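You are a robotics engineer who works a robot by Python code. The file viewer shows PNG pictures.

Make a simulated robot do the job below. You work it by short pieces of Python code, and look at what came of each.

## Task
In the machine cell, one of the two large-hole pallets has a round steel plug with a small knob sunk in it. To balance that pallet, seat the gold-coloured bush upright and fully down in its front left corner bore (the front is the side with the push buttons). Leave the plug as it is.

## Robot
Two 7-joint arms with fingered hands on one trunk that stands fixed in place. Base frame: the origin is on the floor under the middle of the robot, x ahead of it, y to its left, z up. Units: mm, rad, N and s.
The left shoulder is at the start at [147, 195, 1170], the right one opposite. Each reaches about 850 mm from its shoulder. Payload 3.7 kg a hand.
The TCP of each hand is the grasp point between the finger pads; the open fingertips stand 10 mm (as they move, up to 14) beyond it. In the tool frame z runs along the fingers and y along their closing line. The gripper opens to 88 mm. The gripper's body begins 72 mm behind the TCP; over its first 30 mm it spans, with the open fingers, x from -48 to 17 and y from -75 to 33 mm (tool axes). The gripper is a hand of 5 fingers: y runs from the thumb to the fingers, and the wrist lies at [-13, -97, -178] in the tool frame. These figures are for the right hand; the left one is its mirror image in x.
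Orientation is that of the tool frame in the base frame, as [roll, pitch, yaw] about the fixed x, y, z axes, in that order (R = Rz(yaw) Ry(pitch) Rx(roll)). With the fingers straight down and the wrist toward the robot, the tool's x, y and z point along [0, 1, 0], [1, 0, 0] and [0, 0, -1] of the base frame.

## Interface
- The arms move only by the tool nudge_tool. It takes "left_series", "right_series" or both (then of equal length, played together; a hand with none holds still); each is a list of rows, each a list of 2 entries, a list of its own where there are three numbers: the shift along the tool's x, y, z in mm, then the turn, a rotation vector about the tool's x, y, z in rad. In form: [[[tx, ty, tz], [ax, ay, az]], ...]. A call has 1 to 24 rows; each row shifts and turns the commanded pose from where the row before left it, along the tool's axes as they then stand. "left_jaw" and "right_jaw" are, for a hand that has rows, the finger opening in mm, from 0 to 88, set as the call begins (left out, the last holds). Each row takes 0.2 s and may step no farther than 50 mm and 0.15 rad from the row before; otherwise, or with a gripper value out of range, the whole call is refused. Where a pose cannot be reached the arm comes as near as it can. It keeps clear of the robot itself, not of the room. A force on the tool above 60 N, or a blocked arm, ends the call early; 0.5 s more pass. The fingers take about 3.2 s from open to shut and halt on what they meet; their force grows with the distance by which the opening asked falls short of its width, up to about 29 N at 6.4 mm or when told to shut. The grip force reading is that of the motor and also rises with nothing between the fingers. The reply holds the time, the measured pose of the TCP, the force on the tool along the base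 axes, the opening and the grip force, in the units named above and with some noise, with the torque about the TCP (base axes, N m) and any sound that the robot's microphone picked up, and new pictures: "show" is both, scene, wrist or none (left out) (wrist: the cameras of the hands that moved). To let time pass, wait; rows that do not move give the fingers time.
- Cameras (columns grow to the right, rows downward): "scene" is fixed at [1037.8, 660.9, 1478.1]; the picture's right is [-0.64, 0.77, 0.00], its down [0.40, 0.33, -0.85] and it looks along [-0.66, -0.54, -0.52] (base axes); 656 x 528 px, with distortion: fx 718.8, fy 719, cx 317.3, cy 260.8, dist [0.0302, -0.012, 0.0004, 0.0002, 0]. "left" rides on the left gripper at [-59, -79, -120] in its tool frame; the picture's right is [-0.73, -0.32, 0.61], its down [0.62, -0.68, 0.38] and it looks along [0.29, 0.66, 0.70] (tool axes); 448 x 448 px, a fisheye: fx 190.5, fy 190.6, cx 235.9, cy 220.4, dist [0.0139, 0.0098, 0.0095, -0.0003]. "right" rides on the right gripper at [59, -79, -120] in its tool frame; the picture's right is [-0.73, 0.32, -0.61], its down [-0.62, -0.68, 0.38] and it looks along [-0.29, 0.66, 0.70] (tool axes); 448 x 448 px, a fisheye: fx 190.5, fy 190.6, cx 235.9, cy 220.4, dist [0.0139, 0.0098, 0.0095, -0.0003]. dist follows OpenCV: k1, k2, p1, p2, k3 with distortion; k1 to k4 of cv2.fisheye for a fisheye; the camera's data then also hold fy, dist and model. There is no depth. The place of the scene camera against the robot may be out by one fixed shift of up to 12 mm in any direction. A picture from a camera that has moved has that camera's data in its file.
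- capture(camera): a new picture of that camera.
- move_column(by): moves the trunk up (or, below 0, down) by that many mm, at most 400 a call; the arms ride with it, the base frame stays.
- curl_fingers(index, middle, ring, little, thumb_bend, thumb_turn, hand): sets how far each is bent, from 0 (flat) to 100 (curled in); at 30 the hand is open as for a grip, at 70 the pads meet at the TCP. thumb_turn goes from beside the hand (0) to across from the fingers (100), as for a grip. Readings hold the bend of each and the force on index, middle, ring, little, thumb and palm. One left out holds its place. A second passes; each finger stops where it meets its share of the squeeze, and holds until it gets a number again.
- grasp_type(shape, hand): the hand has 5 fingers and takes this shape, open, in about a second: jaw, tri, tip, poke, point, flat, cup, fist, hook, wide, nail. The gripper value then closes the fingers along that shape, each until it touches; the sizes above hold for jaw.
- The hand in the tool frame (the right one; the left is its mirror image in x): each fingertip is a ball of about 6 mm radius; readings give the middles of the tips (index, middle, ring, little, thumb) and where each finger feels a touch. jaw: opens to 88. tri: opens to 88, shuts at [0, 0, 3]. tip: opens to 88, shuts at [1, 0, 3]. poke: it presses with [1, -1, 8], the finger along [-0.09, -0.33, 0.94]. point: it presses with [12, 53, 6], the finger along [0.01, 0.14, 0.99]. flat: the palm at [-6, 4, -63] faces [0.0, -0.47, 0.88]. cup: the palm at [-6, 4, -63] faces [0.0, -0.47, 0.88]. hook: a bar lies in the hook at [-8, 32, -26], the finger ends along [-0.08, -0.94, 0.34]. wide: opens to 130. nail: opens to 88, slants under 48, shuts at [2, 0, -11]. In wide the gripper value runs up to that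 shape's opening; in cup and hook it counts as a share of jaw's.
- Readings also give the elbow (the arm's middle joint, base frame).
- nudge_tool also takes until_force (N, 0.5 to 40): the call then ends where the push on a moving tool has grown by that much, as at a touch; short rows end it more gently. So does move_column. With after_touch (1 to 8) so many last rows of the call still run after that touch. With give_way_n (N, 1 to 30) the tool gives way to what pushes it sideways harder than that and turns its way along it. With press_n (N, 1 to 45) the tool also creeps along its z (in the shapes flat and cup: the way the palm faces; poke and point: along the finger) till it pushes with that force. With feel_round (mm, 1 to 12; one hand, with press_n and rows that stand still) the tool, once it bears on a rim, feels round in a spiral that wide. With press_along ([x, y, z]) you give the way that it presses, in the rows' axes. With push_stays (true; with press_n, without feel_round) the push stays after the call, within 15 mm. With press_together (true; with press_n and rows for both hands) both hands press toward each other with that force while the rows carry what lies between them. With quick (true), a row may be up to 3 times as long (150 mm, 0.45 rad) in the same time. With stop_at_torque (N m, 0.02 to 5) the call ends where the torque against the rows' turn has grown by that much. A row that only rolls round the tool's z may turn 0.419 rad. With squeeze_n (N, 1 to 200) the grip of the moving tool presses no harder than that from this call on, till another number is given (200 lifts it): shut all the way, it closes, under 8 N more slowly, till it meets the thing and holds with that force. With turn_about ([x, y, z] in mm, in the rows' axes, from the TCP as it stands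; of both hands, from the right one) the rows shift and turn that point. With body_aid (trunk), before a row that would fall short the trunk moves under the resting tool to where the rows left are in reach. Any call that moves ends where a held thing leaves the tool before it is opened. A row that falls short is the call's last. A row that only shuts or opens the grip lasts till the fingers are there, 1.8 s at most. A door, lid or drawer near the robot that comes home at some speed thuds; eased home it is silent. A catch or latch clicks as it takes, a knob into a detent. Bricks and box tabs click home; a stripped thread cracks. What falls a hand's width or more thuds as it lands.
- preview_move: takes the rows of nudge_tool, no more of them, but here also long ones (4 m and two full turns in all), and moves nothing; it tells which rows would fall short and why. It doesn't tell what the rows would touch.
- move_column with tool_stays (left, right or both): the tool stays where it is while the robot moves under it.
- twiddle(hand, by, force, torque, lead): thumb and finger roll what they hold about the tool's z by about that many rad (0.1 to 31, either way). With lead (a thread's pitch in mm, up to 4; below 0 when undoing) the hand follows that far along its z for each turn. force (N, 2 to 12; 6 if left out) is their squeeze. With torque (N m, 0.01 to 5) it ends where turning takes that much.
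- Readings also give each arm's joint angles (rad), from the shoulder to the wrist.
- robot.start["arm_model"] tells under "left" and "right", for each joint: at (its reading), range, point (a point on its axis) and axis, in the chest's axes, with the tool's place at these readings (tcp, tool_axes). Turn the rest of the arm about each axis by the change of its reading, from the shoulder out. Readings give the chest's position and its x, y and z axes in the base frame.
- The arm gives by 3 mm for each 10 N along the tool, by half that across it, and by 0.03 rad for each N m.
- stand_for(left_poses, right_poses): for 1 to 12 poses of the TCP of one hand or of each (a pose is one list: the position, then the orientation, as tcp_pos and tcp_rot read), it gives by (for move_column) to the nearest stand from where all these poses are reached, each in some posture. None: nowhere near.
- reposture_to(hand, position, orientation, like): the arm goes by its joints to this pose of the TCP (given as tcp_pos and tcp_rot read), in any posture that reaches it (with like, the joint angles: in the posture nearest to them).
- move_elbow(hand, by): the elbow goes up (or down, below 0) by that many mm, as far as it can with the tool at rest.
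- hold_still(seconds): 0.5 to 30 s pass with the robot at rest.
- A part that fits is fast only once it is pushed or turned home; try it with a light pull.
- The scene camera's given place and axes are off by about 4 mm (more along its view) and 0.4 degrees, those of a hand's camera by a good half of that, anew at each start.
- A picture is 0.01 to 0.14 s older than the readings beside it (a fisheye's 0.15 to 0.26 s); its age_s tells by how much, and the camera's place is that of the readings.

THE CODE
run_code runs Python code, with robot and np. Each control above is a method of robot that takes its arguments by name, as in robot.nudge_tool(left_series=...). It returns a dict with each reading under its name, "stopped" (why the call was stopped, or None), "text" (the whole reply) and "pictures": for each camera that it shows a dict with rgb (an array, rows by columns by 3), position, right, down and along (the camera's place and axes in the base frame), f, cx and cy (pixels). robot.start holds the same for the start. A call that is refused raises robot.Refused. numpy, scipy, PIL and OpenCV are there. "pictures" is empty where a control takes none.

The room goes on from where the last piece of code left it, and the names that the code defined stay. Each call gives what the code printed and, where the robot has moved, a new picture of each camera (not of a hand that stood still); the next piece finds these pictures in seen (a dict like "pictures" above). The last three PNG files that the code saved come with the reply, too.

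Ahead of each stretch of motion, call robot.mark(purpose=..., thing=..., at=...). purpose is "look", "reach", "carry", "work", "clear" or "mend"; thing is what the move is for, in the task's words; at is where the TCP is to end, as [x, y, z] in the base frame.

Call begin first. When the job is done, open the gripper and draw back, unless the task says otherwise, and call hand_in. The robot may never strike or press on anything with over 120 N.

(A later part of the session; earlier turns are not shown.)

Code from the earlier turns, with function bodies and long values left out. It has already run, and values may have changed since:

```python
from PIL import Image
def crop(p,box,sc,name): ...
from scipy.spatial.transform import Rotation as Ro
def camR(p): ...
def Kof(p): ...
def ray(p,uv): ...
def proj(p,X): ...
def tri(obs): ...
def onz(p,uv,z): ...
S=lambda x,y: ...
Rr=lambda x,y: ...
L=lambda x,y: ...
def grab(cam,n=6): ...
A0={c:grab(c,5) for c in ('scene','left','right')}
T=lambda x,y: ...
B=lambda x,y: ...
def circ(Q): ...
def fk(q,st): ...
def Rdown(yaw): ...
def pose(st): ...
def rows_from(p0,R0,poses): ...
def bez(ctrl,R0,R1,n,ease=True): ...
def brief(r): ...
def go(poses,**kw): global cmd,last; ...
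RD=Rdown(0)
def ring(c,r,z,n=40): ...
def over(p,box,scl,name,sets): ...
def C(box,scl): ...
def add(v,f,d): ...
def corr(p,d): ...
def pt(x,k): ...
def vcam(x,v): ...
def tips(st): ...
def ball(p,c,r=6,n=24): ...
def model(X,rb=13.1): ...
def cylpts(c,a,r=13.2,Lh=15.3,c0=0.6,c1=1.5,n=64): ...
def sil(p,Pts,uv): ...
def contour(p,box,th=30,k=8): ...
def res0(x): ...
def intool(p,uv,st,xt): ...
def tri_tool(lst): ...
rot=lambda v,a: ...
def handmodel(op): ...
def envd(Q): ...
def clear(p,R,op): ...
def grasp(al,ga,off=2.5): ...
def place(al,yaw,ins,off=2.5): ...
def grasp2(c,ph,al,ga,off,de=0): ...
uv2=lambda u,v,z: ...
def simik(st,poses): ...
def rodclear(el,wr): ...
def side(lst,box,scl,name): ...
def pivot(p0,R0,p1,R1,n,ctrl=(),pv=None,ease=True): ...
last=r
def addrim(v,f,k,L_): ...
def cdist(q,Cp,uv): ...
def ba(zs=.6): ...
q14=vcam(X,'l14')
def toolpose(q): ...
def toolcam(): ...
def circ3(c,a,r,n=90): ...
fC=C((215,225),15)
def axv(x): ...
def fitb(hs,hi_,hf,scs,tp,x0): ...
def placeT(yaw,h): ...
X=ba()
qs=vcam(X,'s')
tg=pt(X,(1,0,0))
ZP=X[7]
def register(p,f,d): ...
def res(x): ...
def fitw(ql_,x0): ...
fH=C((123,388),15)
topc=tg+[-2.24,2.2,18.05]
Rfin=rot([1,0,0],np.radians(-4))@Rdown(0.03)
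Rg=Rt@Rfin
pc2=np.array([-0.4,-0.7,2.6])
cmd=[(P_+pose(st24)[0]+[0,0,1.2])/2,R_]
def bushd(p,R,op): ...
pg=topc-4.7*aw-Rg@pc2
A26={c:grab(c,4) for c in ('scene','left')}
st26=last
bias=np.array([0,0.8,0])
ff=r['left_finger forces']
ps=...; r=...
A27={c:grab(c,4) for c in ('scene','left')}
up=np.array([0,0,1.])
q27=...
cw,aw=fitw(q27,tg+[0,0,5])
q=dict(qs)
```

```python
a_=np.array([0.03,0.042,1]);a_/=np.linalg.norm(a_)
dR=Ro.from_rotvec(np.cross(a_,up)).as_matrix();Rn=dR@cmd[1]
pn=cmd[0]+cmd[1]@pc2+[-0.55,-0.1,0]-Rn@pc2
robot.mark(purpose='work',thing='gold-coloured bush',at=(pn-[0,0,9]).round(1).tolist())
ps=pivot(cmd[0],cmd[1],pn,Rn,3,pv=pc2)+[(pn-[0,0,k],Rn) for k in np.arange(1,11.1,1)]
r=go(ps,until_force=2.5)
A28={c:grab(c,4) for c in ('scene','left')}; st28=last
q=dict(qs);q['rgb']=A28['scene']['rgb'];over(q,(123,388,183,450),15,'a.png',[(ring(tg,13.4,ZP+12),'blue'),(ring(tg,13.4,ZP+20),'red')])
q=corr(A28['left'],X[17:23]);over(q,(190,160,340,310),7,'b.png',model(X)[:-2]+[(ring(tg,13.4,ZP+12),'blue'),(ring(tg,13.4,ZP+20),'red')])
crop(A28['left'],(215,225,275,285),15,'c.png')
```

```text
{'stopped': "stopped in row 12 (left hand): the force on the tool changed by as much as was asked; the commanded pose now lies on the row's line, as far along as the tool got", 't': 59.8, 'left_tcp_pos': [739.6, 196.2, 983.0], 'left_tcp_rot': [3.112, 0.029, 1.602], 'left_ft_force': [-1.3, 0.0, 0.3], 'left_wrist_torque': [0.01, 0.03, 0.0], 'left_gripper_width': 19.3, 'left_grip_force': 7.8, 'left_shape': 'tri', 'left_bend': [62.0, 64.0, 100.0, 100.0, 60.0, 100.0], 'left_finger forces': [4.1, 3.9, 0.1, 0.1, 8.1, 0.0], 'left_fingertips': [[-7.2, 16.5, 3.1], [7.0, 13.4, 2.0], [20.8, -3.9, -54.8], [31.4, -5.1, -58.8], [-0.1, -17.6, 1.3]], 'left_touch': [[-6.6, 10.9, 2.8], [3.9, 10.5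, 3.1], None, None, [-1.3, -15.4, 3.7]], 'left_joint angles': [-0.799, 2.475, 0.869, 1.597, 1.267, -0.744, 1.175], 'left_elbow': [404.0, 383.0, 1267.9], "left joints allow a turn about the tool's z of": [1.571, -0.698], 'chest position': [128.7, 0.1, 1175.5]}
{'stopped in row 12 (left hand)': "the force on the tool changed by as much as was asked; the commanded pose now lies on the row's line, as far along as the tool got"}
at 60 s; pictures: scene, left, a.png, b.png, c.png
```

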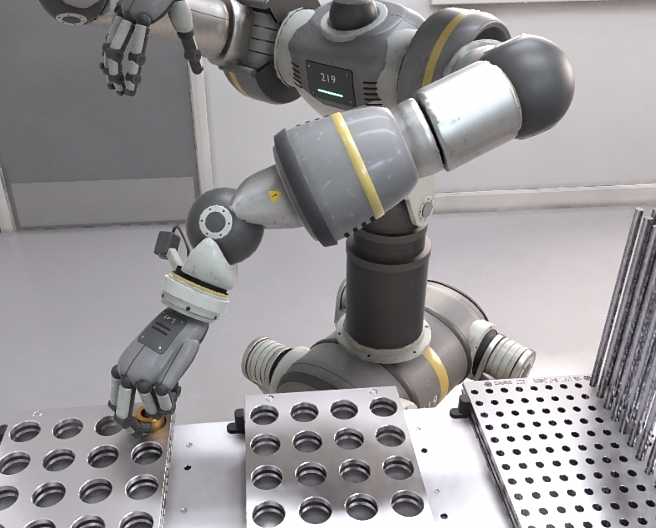

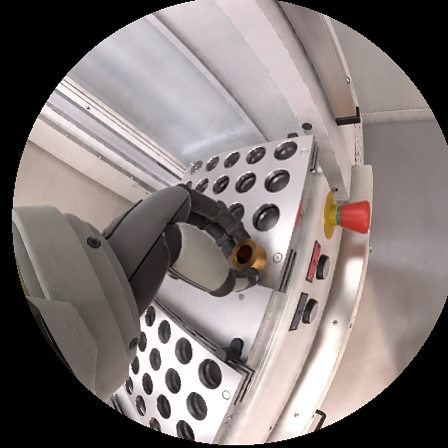

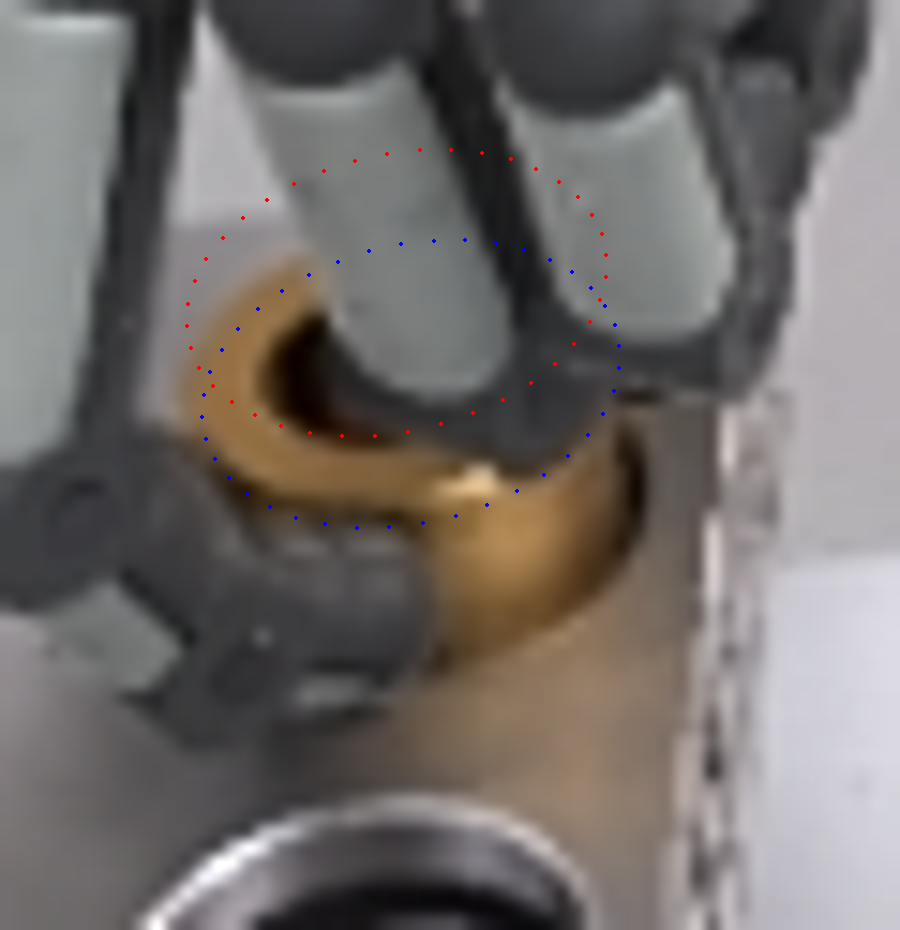

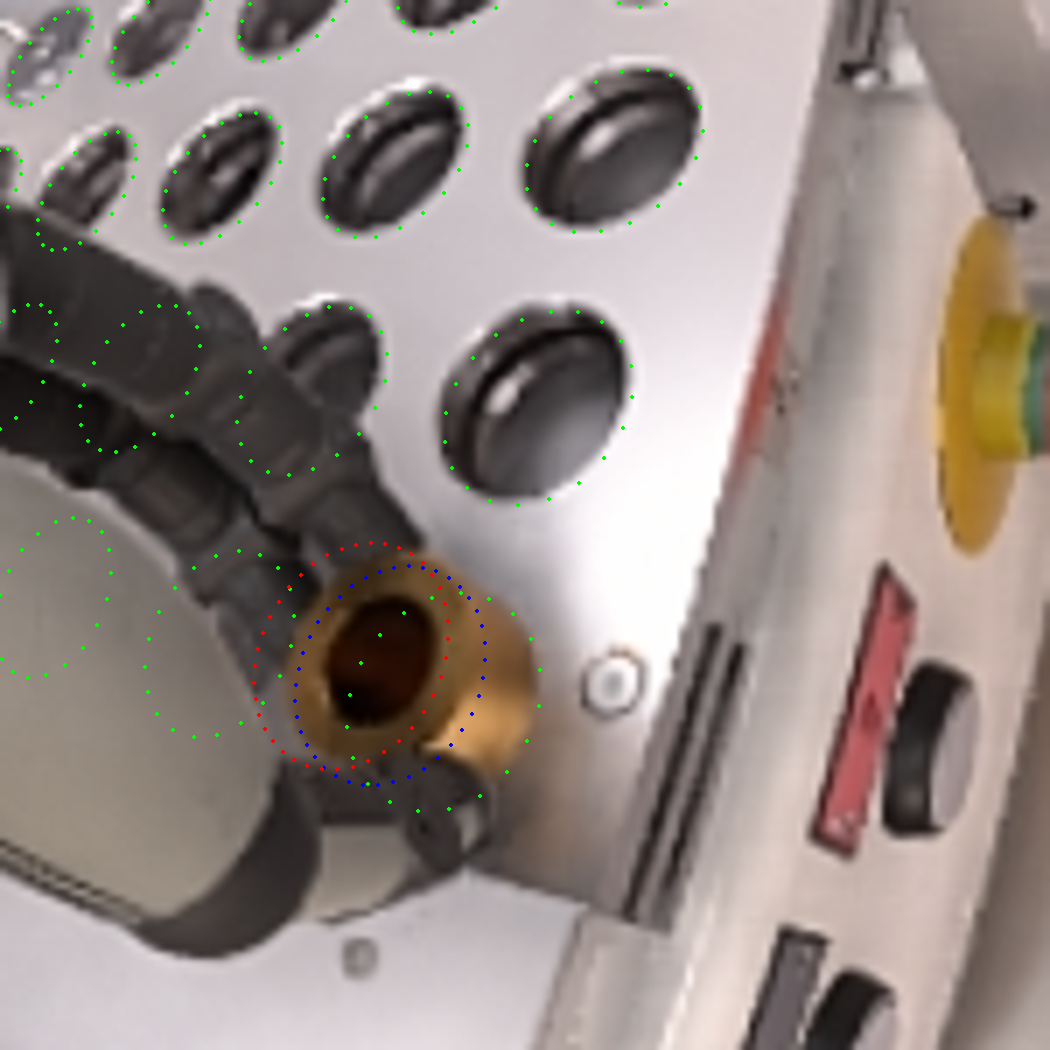

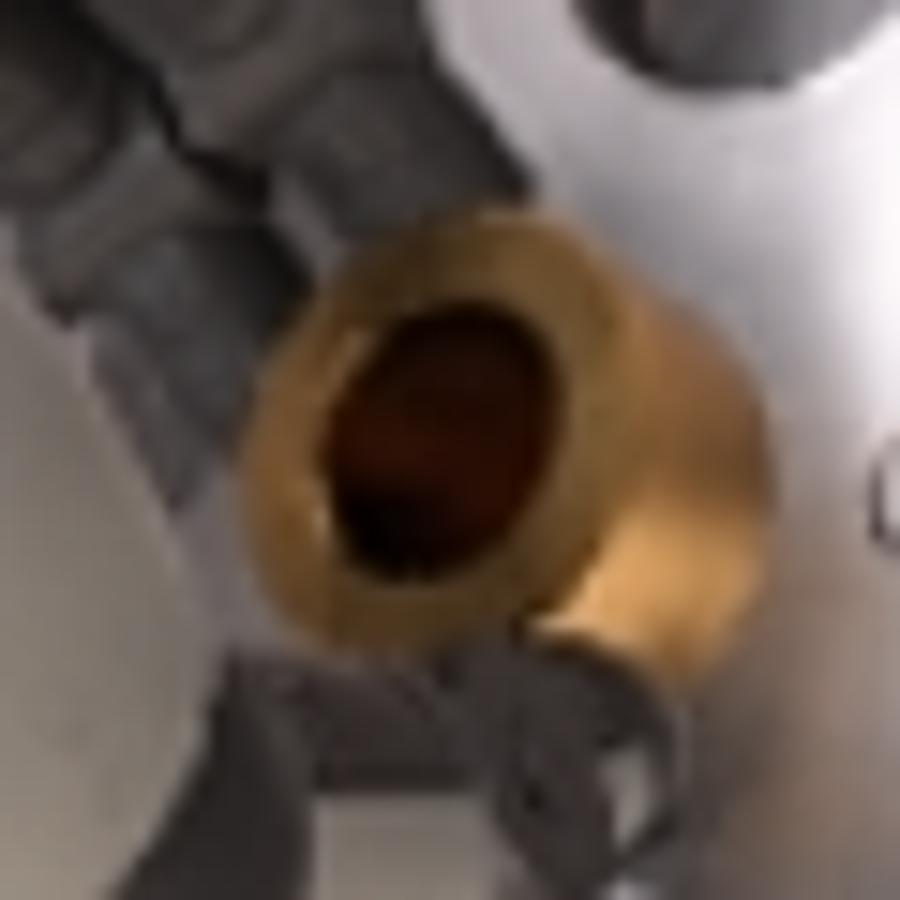

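```python
p=cmd[0]+[0,0,1.5]
robot.mark(purpose='clear',thing='gold-coloured bush',at=p.round(1).tolist())
r=go([(p,cmd[1])]*4,left_jaw=40)
A29={c:grab(c,4) for c in ('scene','left')}; st29=last
q=dict(qs);q['rgb']=A29['scene']['rgb'];over(q,(123,388,183,450),15,'a.png',[(ring(tg,13.4,ZP+12),'blue')])
q=corr(A29['left'],X[17:23]);over(q,(190,160,340,310),7,'b.png',model(X)[:-2]+[(ring(tg,13.4,ZP+12),'blue')])
crop(A29['left'],(215,225,275,285),15,'c.png')
```

```text
{'stopped': None, 't': 61.0, 'left_tcp_pos': [741.0, 196.4, 983.7], 'left_tcp_rot': [3.11, 0.029, 1.602], 'left_ft_force': [-0.1, -0.3, 0.9], 'left_mean force': [-0.21, 0.29, -0.09], 'left_wrist_torque': [-0.02, -0.02, 0.01], 'left_gripper_width': 37.3, 'left_grip_force': 0.0, 'left_shape': 'tri', 'left_bend': [52.0, 52.0, 98.0, 99.0, 54.0, 100.0], 'left_finger forces': [0.0, 0.0, 0.0, 0.1, 0.0, 0.0], 'left_fingertips': [[-7.6, 26.9, 3.1], [6.6, 26.4, 4.4], [21.7, -5.0, -51.2], [30.6, -6.5, -54.9], [0.1, -26.8, 3.1]], 'left_joint angles': [-0.798, 2.475, 0.871, 1.595, 1.269, -0.744, 1.175], 'left_elbow': [403.8, 382.2, 1270.4], "left joints allow a turn about the tool's z of": [1.571, -0.698], 'chest position': [128.7, 0.1, 1175.6]}
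at 61 s; pictures: scene, left, a.png, b.png, c.png
```

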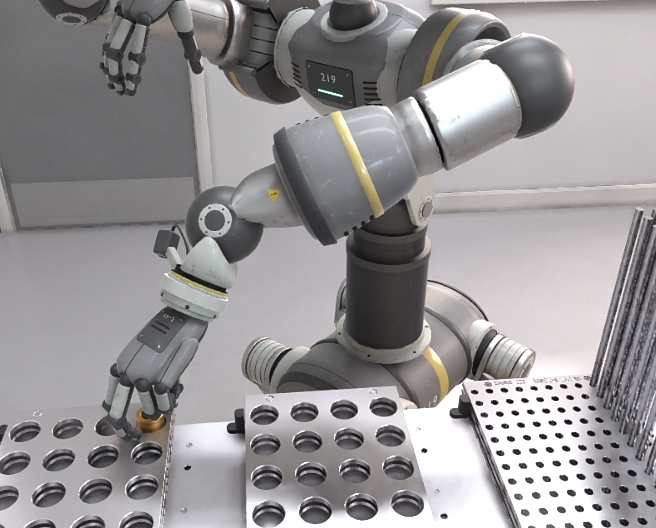

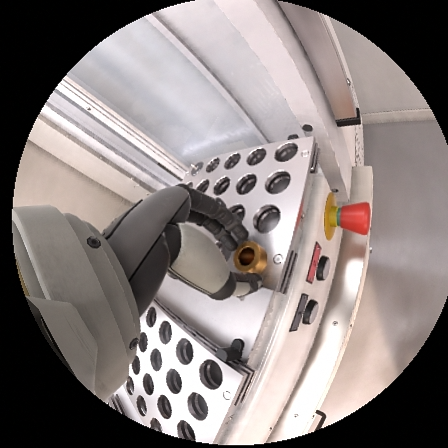

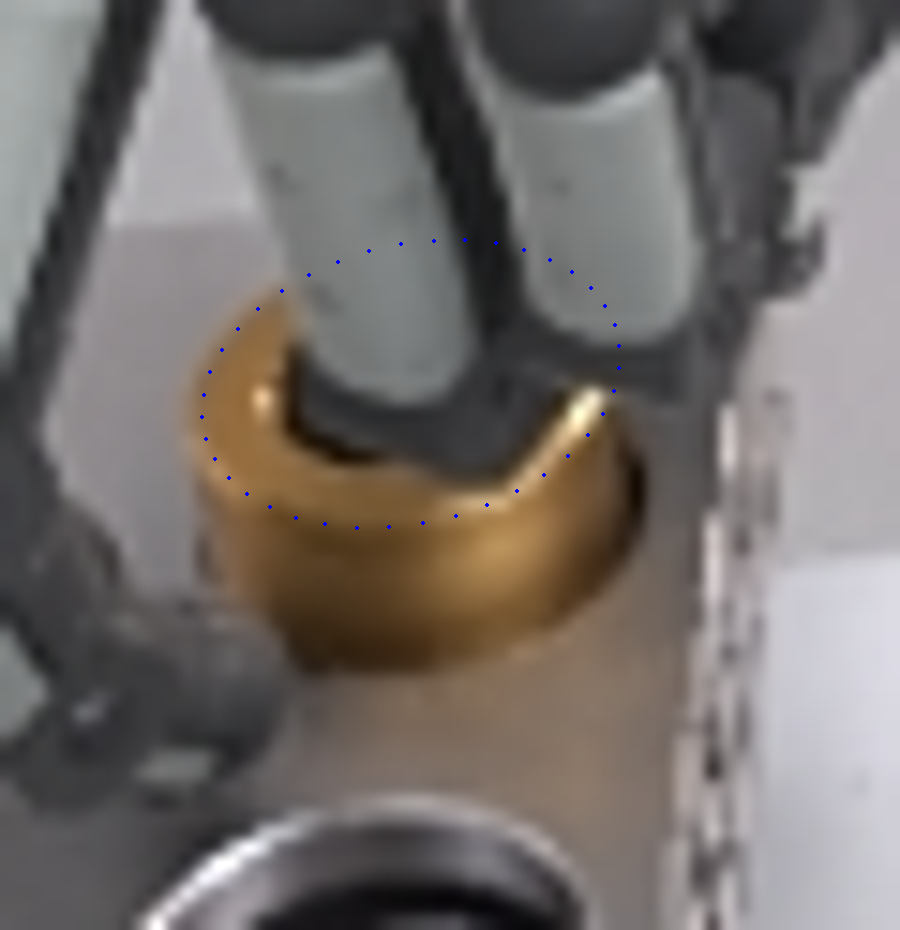

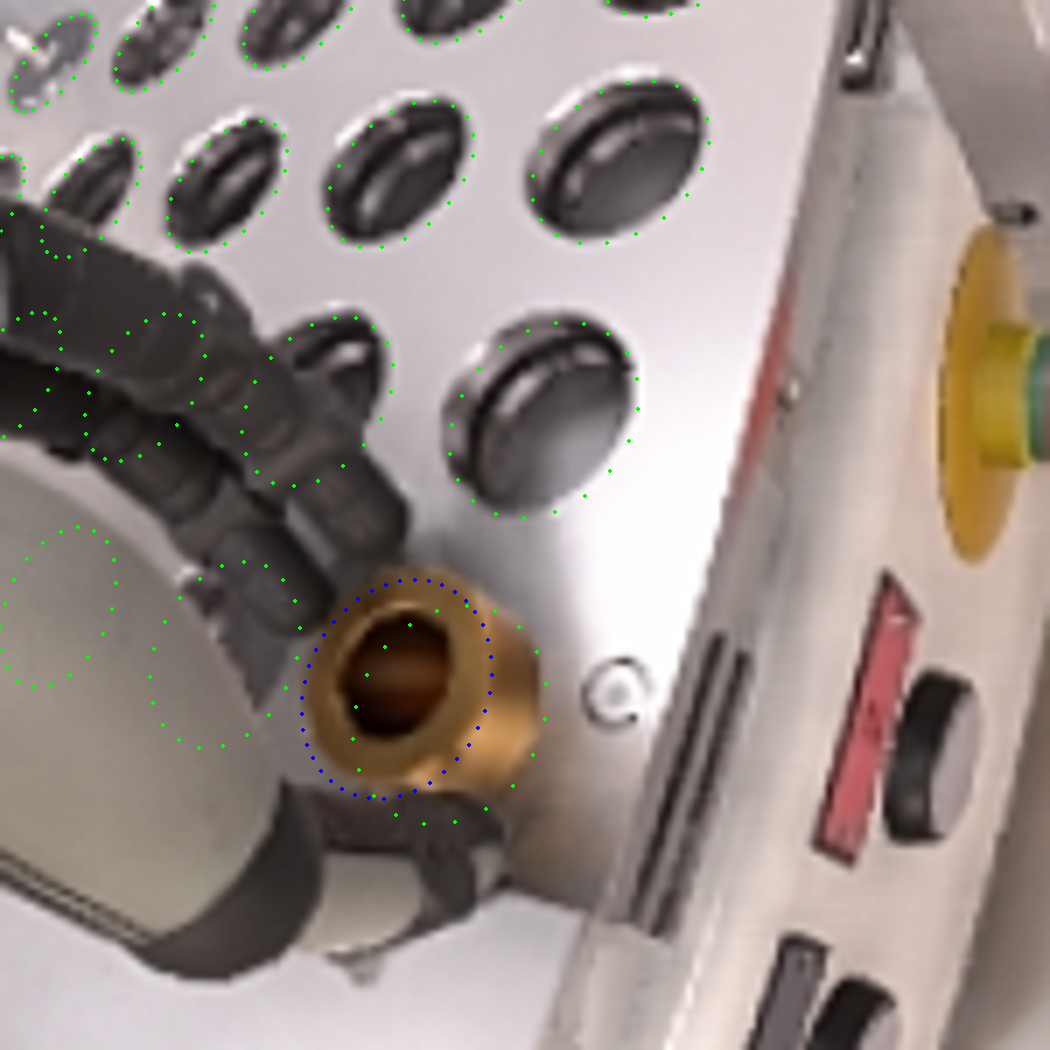

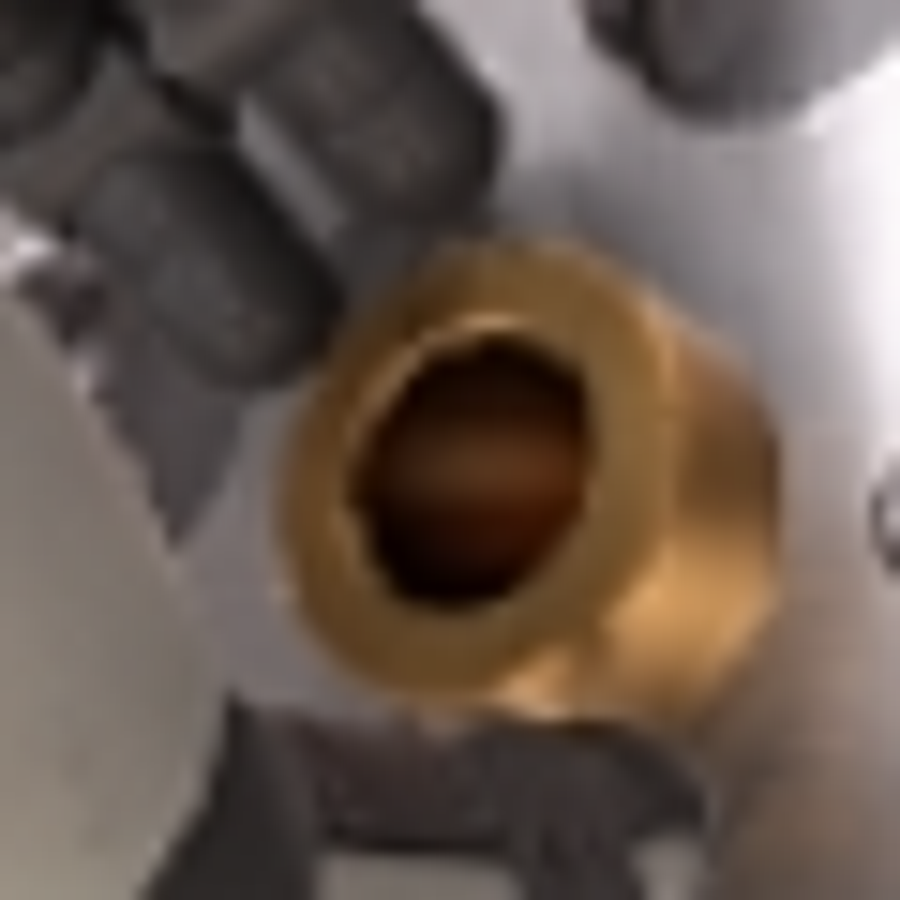

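```python
pe=np.array([665,235,1110.])
robot.mark(purpose='clear',thing='gold-coloured bush',at=pe.tolist())
ps=bez([cmd[0],cmd[0]+[0,0,70],pe],cmd[1],RD,10)
r=go(ps[:3]); r=go(ps[3:],left_jaw=88)
A30={c:grab(c,4) for c in ('scene','left','right')}; st30=last
fJ=C((190,290),8);e=onz(q14,fJ(655,650),ZP)
for dz in (0,6,10,14,17,18,19,21): print(dz,((proj(q14,e-[0,0,dz])-[190,290]+.5)*8).round())
q=dict(qs);q['rgb']=A30['scene']['rgb'];over(q,(123,388,183,450),15,'a.png',[(ring(tg+[.6,-.3,0],13.4,ZP+12),'blue')])
crop(A30['left'],(200,130,380,310),6,'b.png')
d=np.abs(A30['scene']['flt']-A0['scene']['flt']).mean(2);Image.fromarray(np.clip(d*4,0,255).astype(np.uint8)).resize((1312,1056)).save('c.png')
```

```text
{'stopped': None, 't': 62.0, 'left_tcp_pos': [736.2, 198.1, 1018.4], 'left_tcp_rot': [3.116, 0.022, 1.592], 'left_ft_force': [0.1, 0.2, 0.3], 'left_wrist_torque': [0.0, 0.02, -0.01], 'left_gripper_width': 40.2, 'left_grip_force': 0.1, 'left_shape': 'tri', 'left_bend': [52.0, 51.0, 96.0, 97.0, 52.0, 100.0], 'left_finger forces': [0.0, 0.0, 0.1, 0.0, 0.0, 0.1], 'left_fingertips': [[-7.6, 26.9, 3.1], [6.6, 26.4, 4.4], [20.7, -6.3, -46.1], [29.6, -7.2, -51.7], [0.1, -26.8, 3.1]], 'left_joint angles': [-0.73, 2.463, 0.881, 1.607, 1.354, -0.791, 1.094], 'left_elbow': [395.1, 386.9, 1282.9], "left joints allow a turn about the tool's z of": [1.571, -0.698], 'chest position': [128.4, 0.1, 1175.7]}
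{'stopped': None, 't': 63.9, 'left_tcp_pos': [665.1, 235.2, 1110.3], 'left_tcp_rot': [-3.141, -0.002, 1.569], 'left_ft_force': [0.2, -0.5, -0.2], 'left_wrist_torque': [0.06, -0.02, 0.01], 'left_gripper_width': 80.4, 'left_grip_force': 0.0, 'left_shape': 'tri', 'left_bend': [30.0, 30.0, 96.0, 97.0, 35.0, 97.0], 'left_finger forces': [0.0, 0.0, 0.1, 0.0, 0.0, 0.0], 'left_fingertips': [[-7.9, 49.1, 1.9], [7.4, 49.2, 3.2], [20.7, -6.3, -46.1], [29.6, -7.2, -51.7], [-0.2, -49.5, 1.1]], 'left_joint angles': [-0.454, 2.269, 0.881, 1.82, 1.51, -0.983, 0.932], 'left_elbow': [325.7, 434.0, 1321.2], "left joints allow a turn about the tool's z of": [2.094, -1.396], 'chest position': [128.7, 0.1, 1175.6]}
0 [656. 651.]
6 [723. 628.]
10 [766. 613.]
14 [807. 598.]
17 [838. 587.]
18 [848. 583.]
19 [857. 579.]
21 [877. 572.]
at 70 s; pictures: scene, left, a.png, b.png, c.png
```

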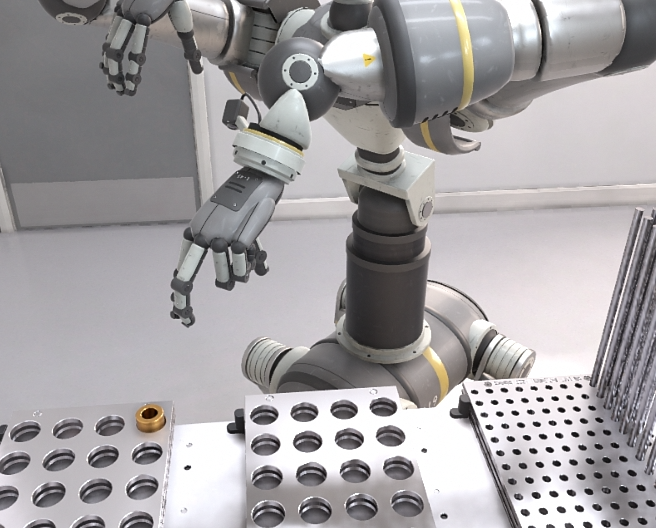

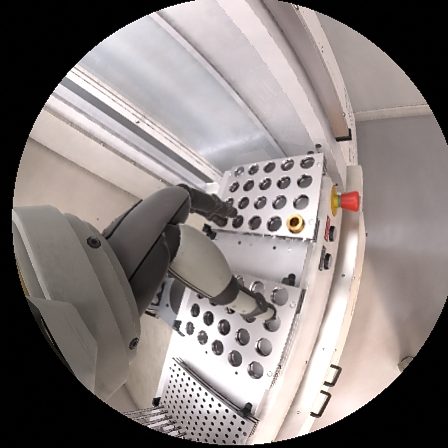

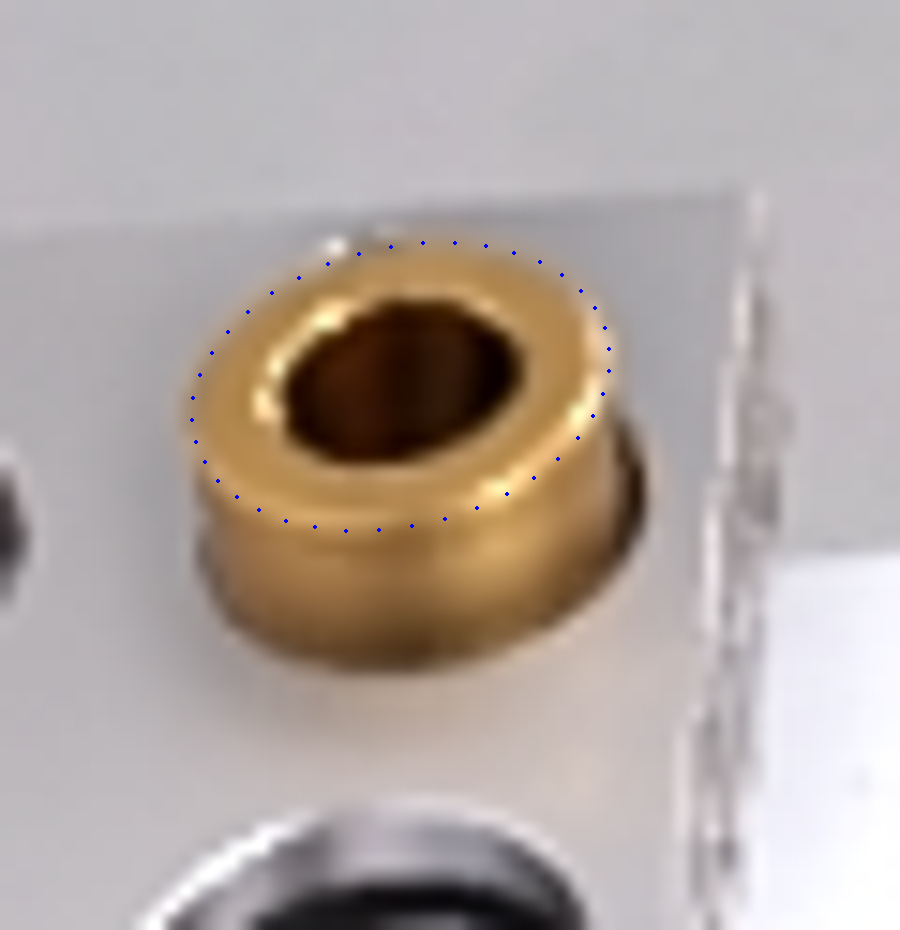

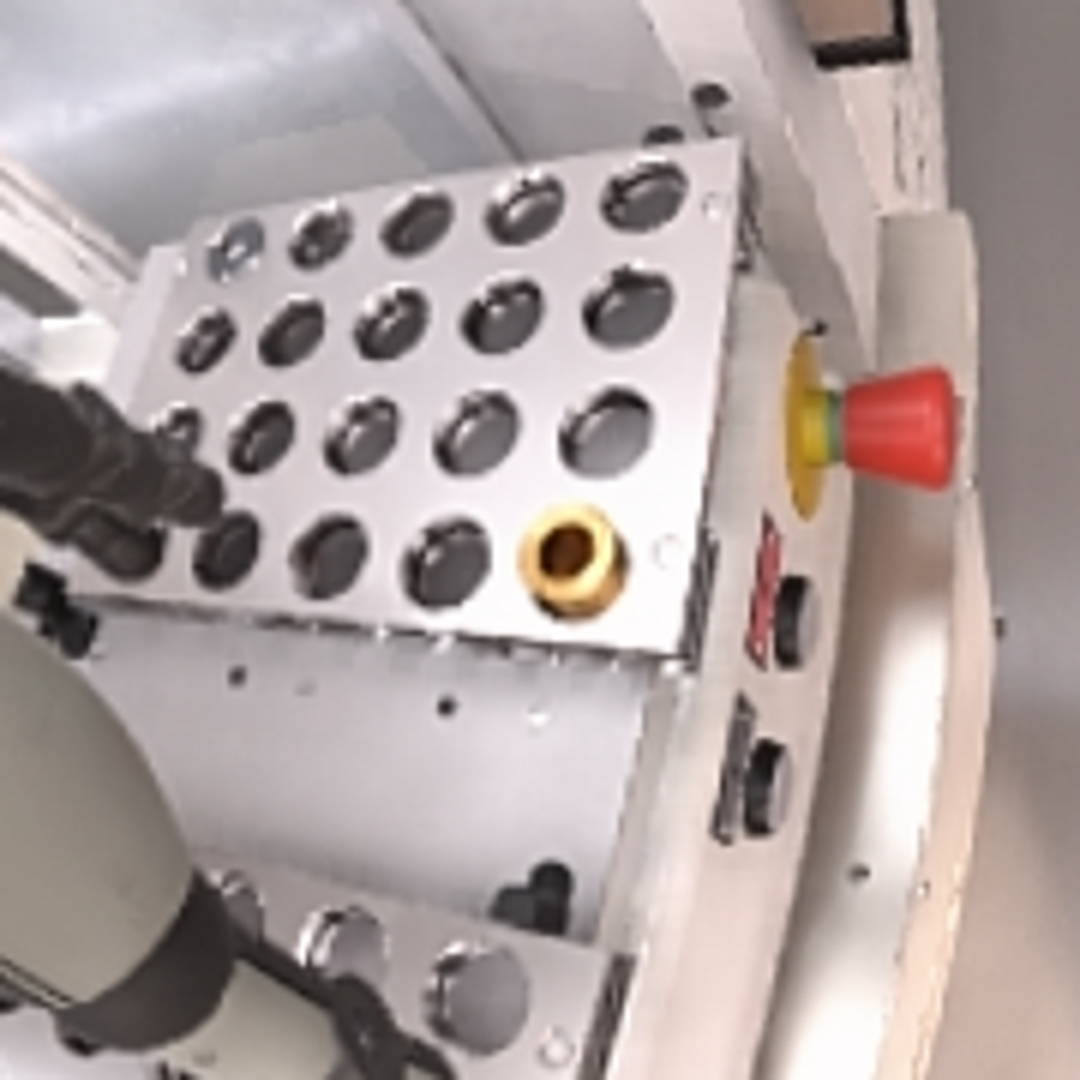

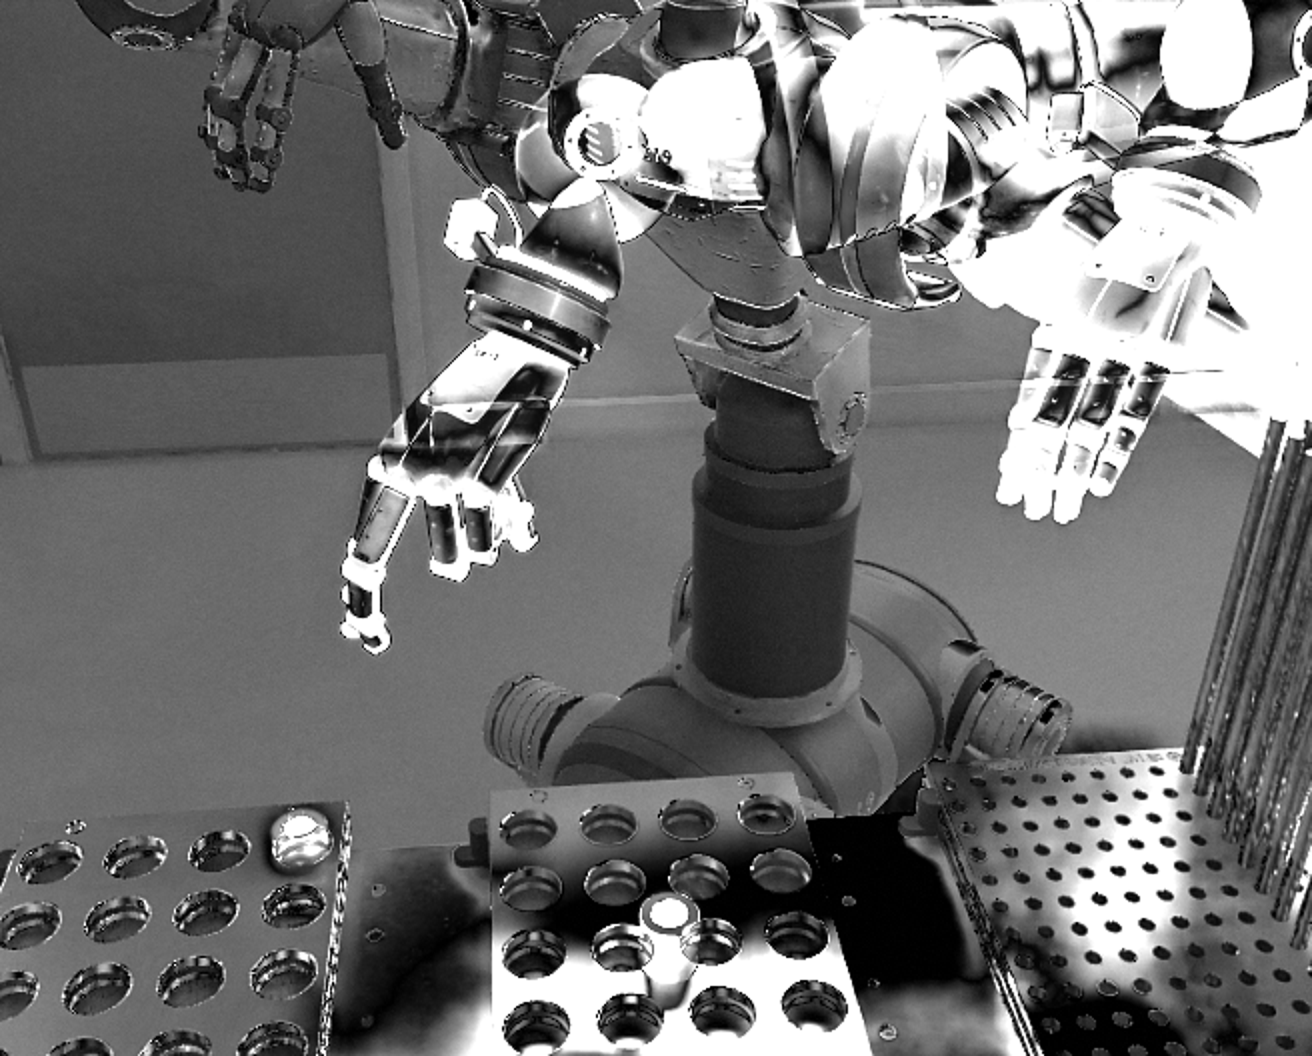

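Request:
hand_in()

```text
Handed in.
```

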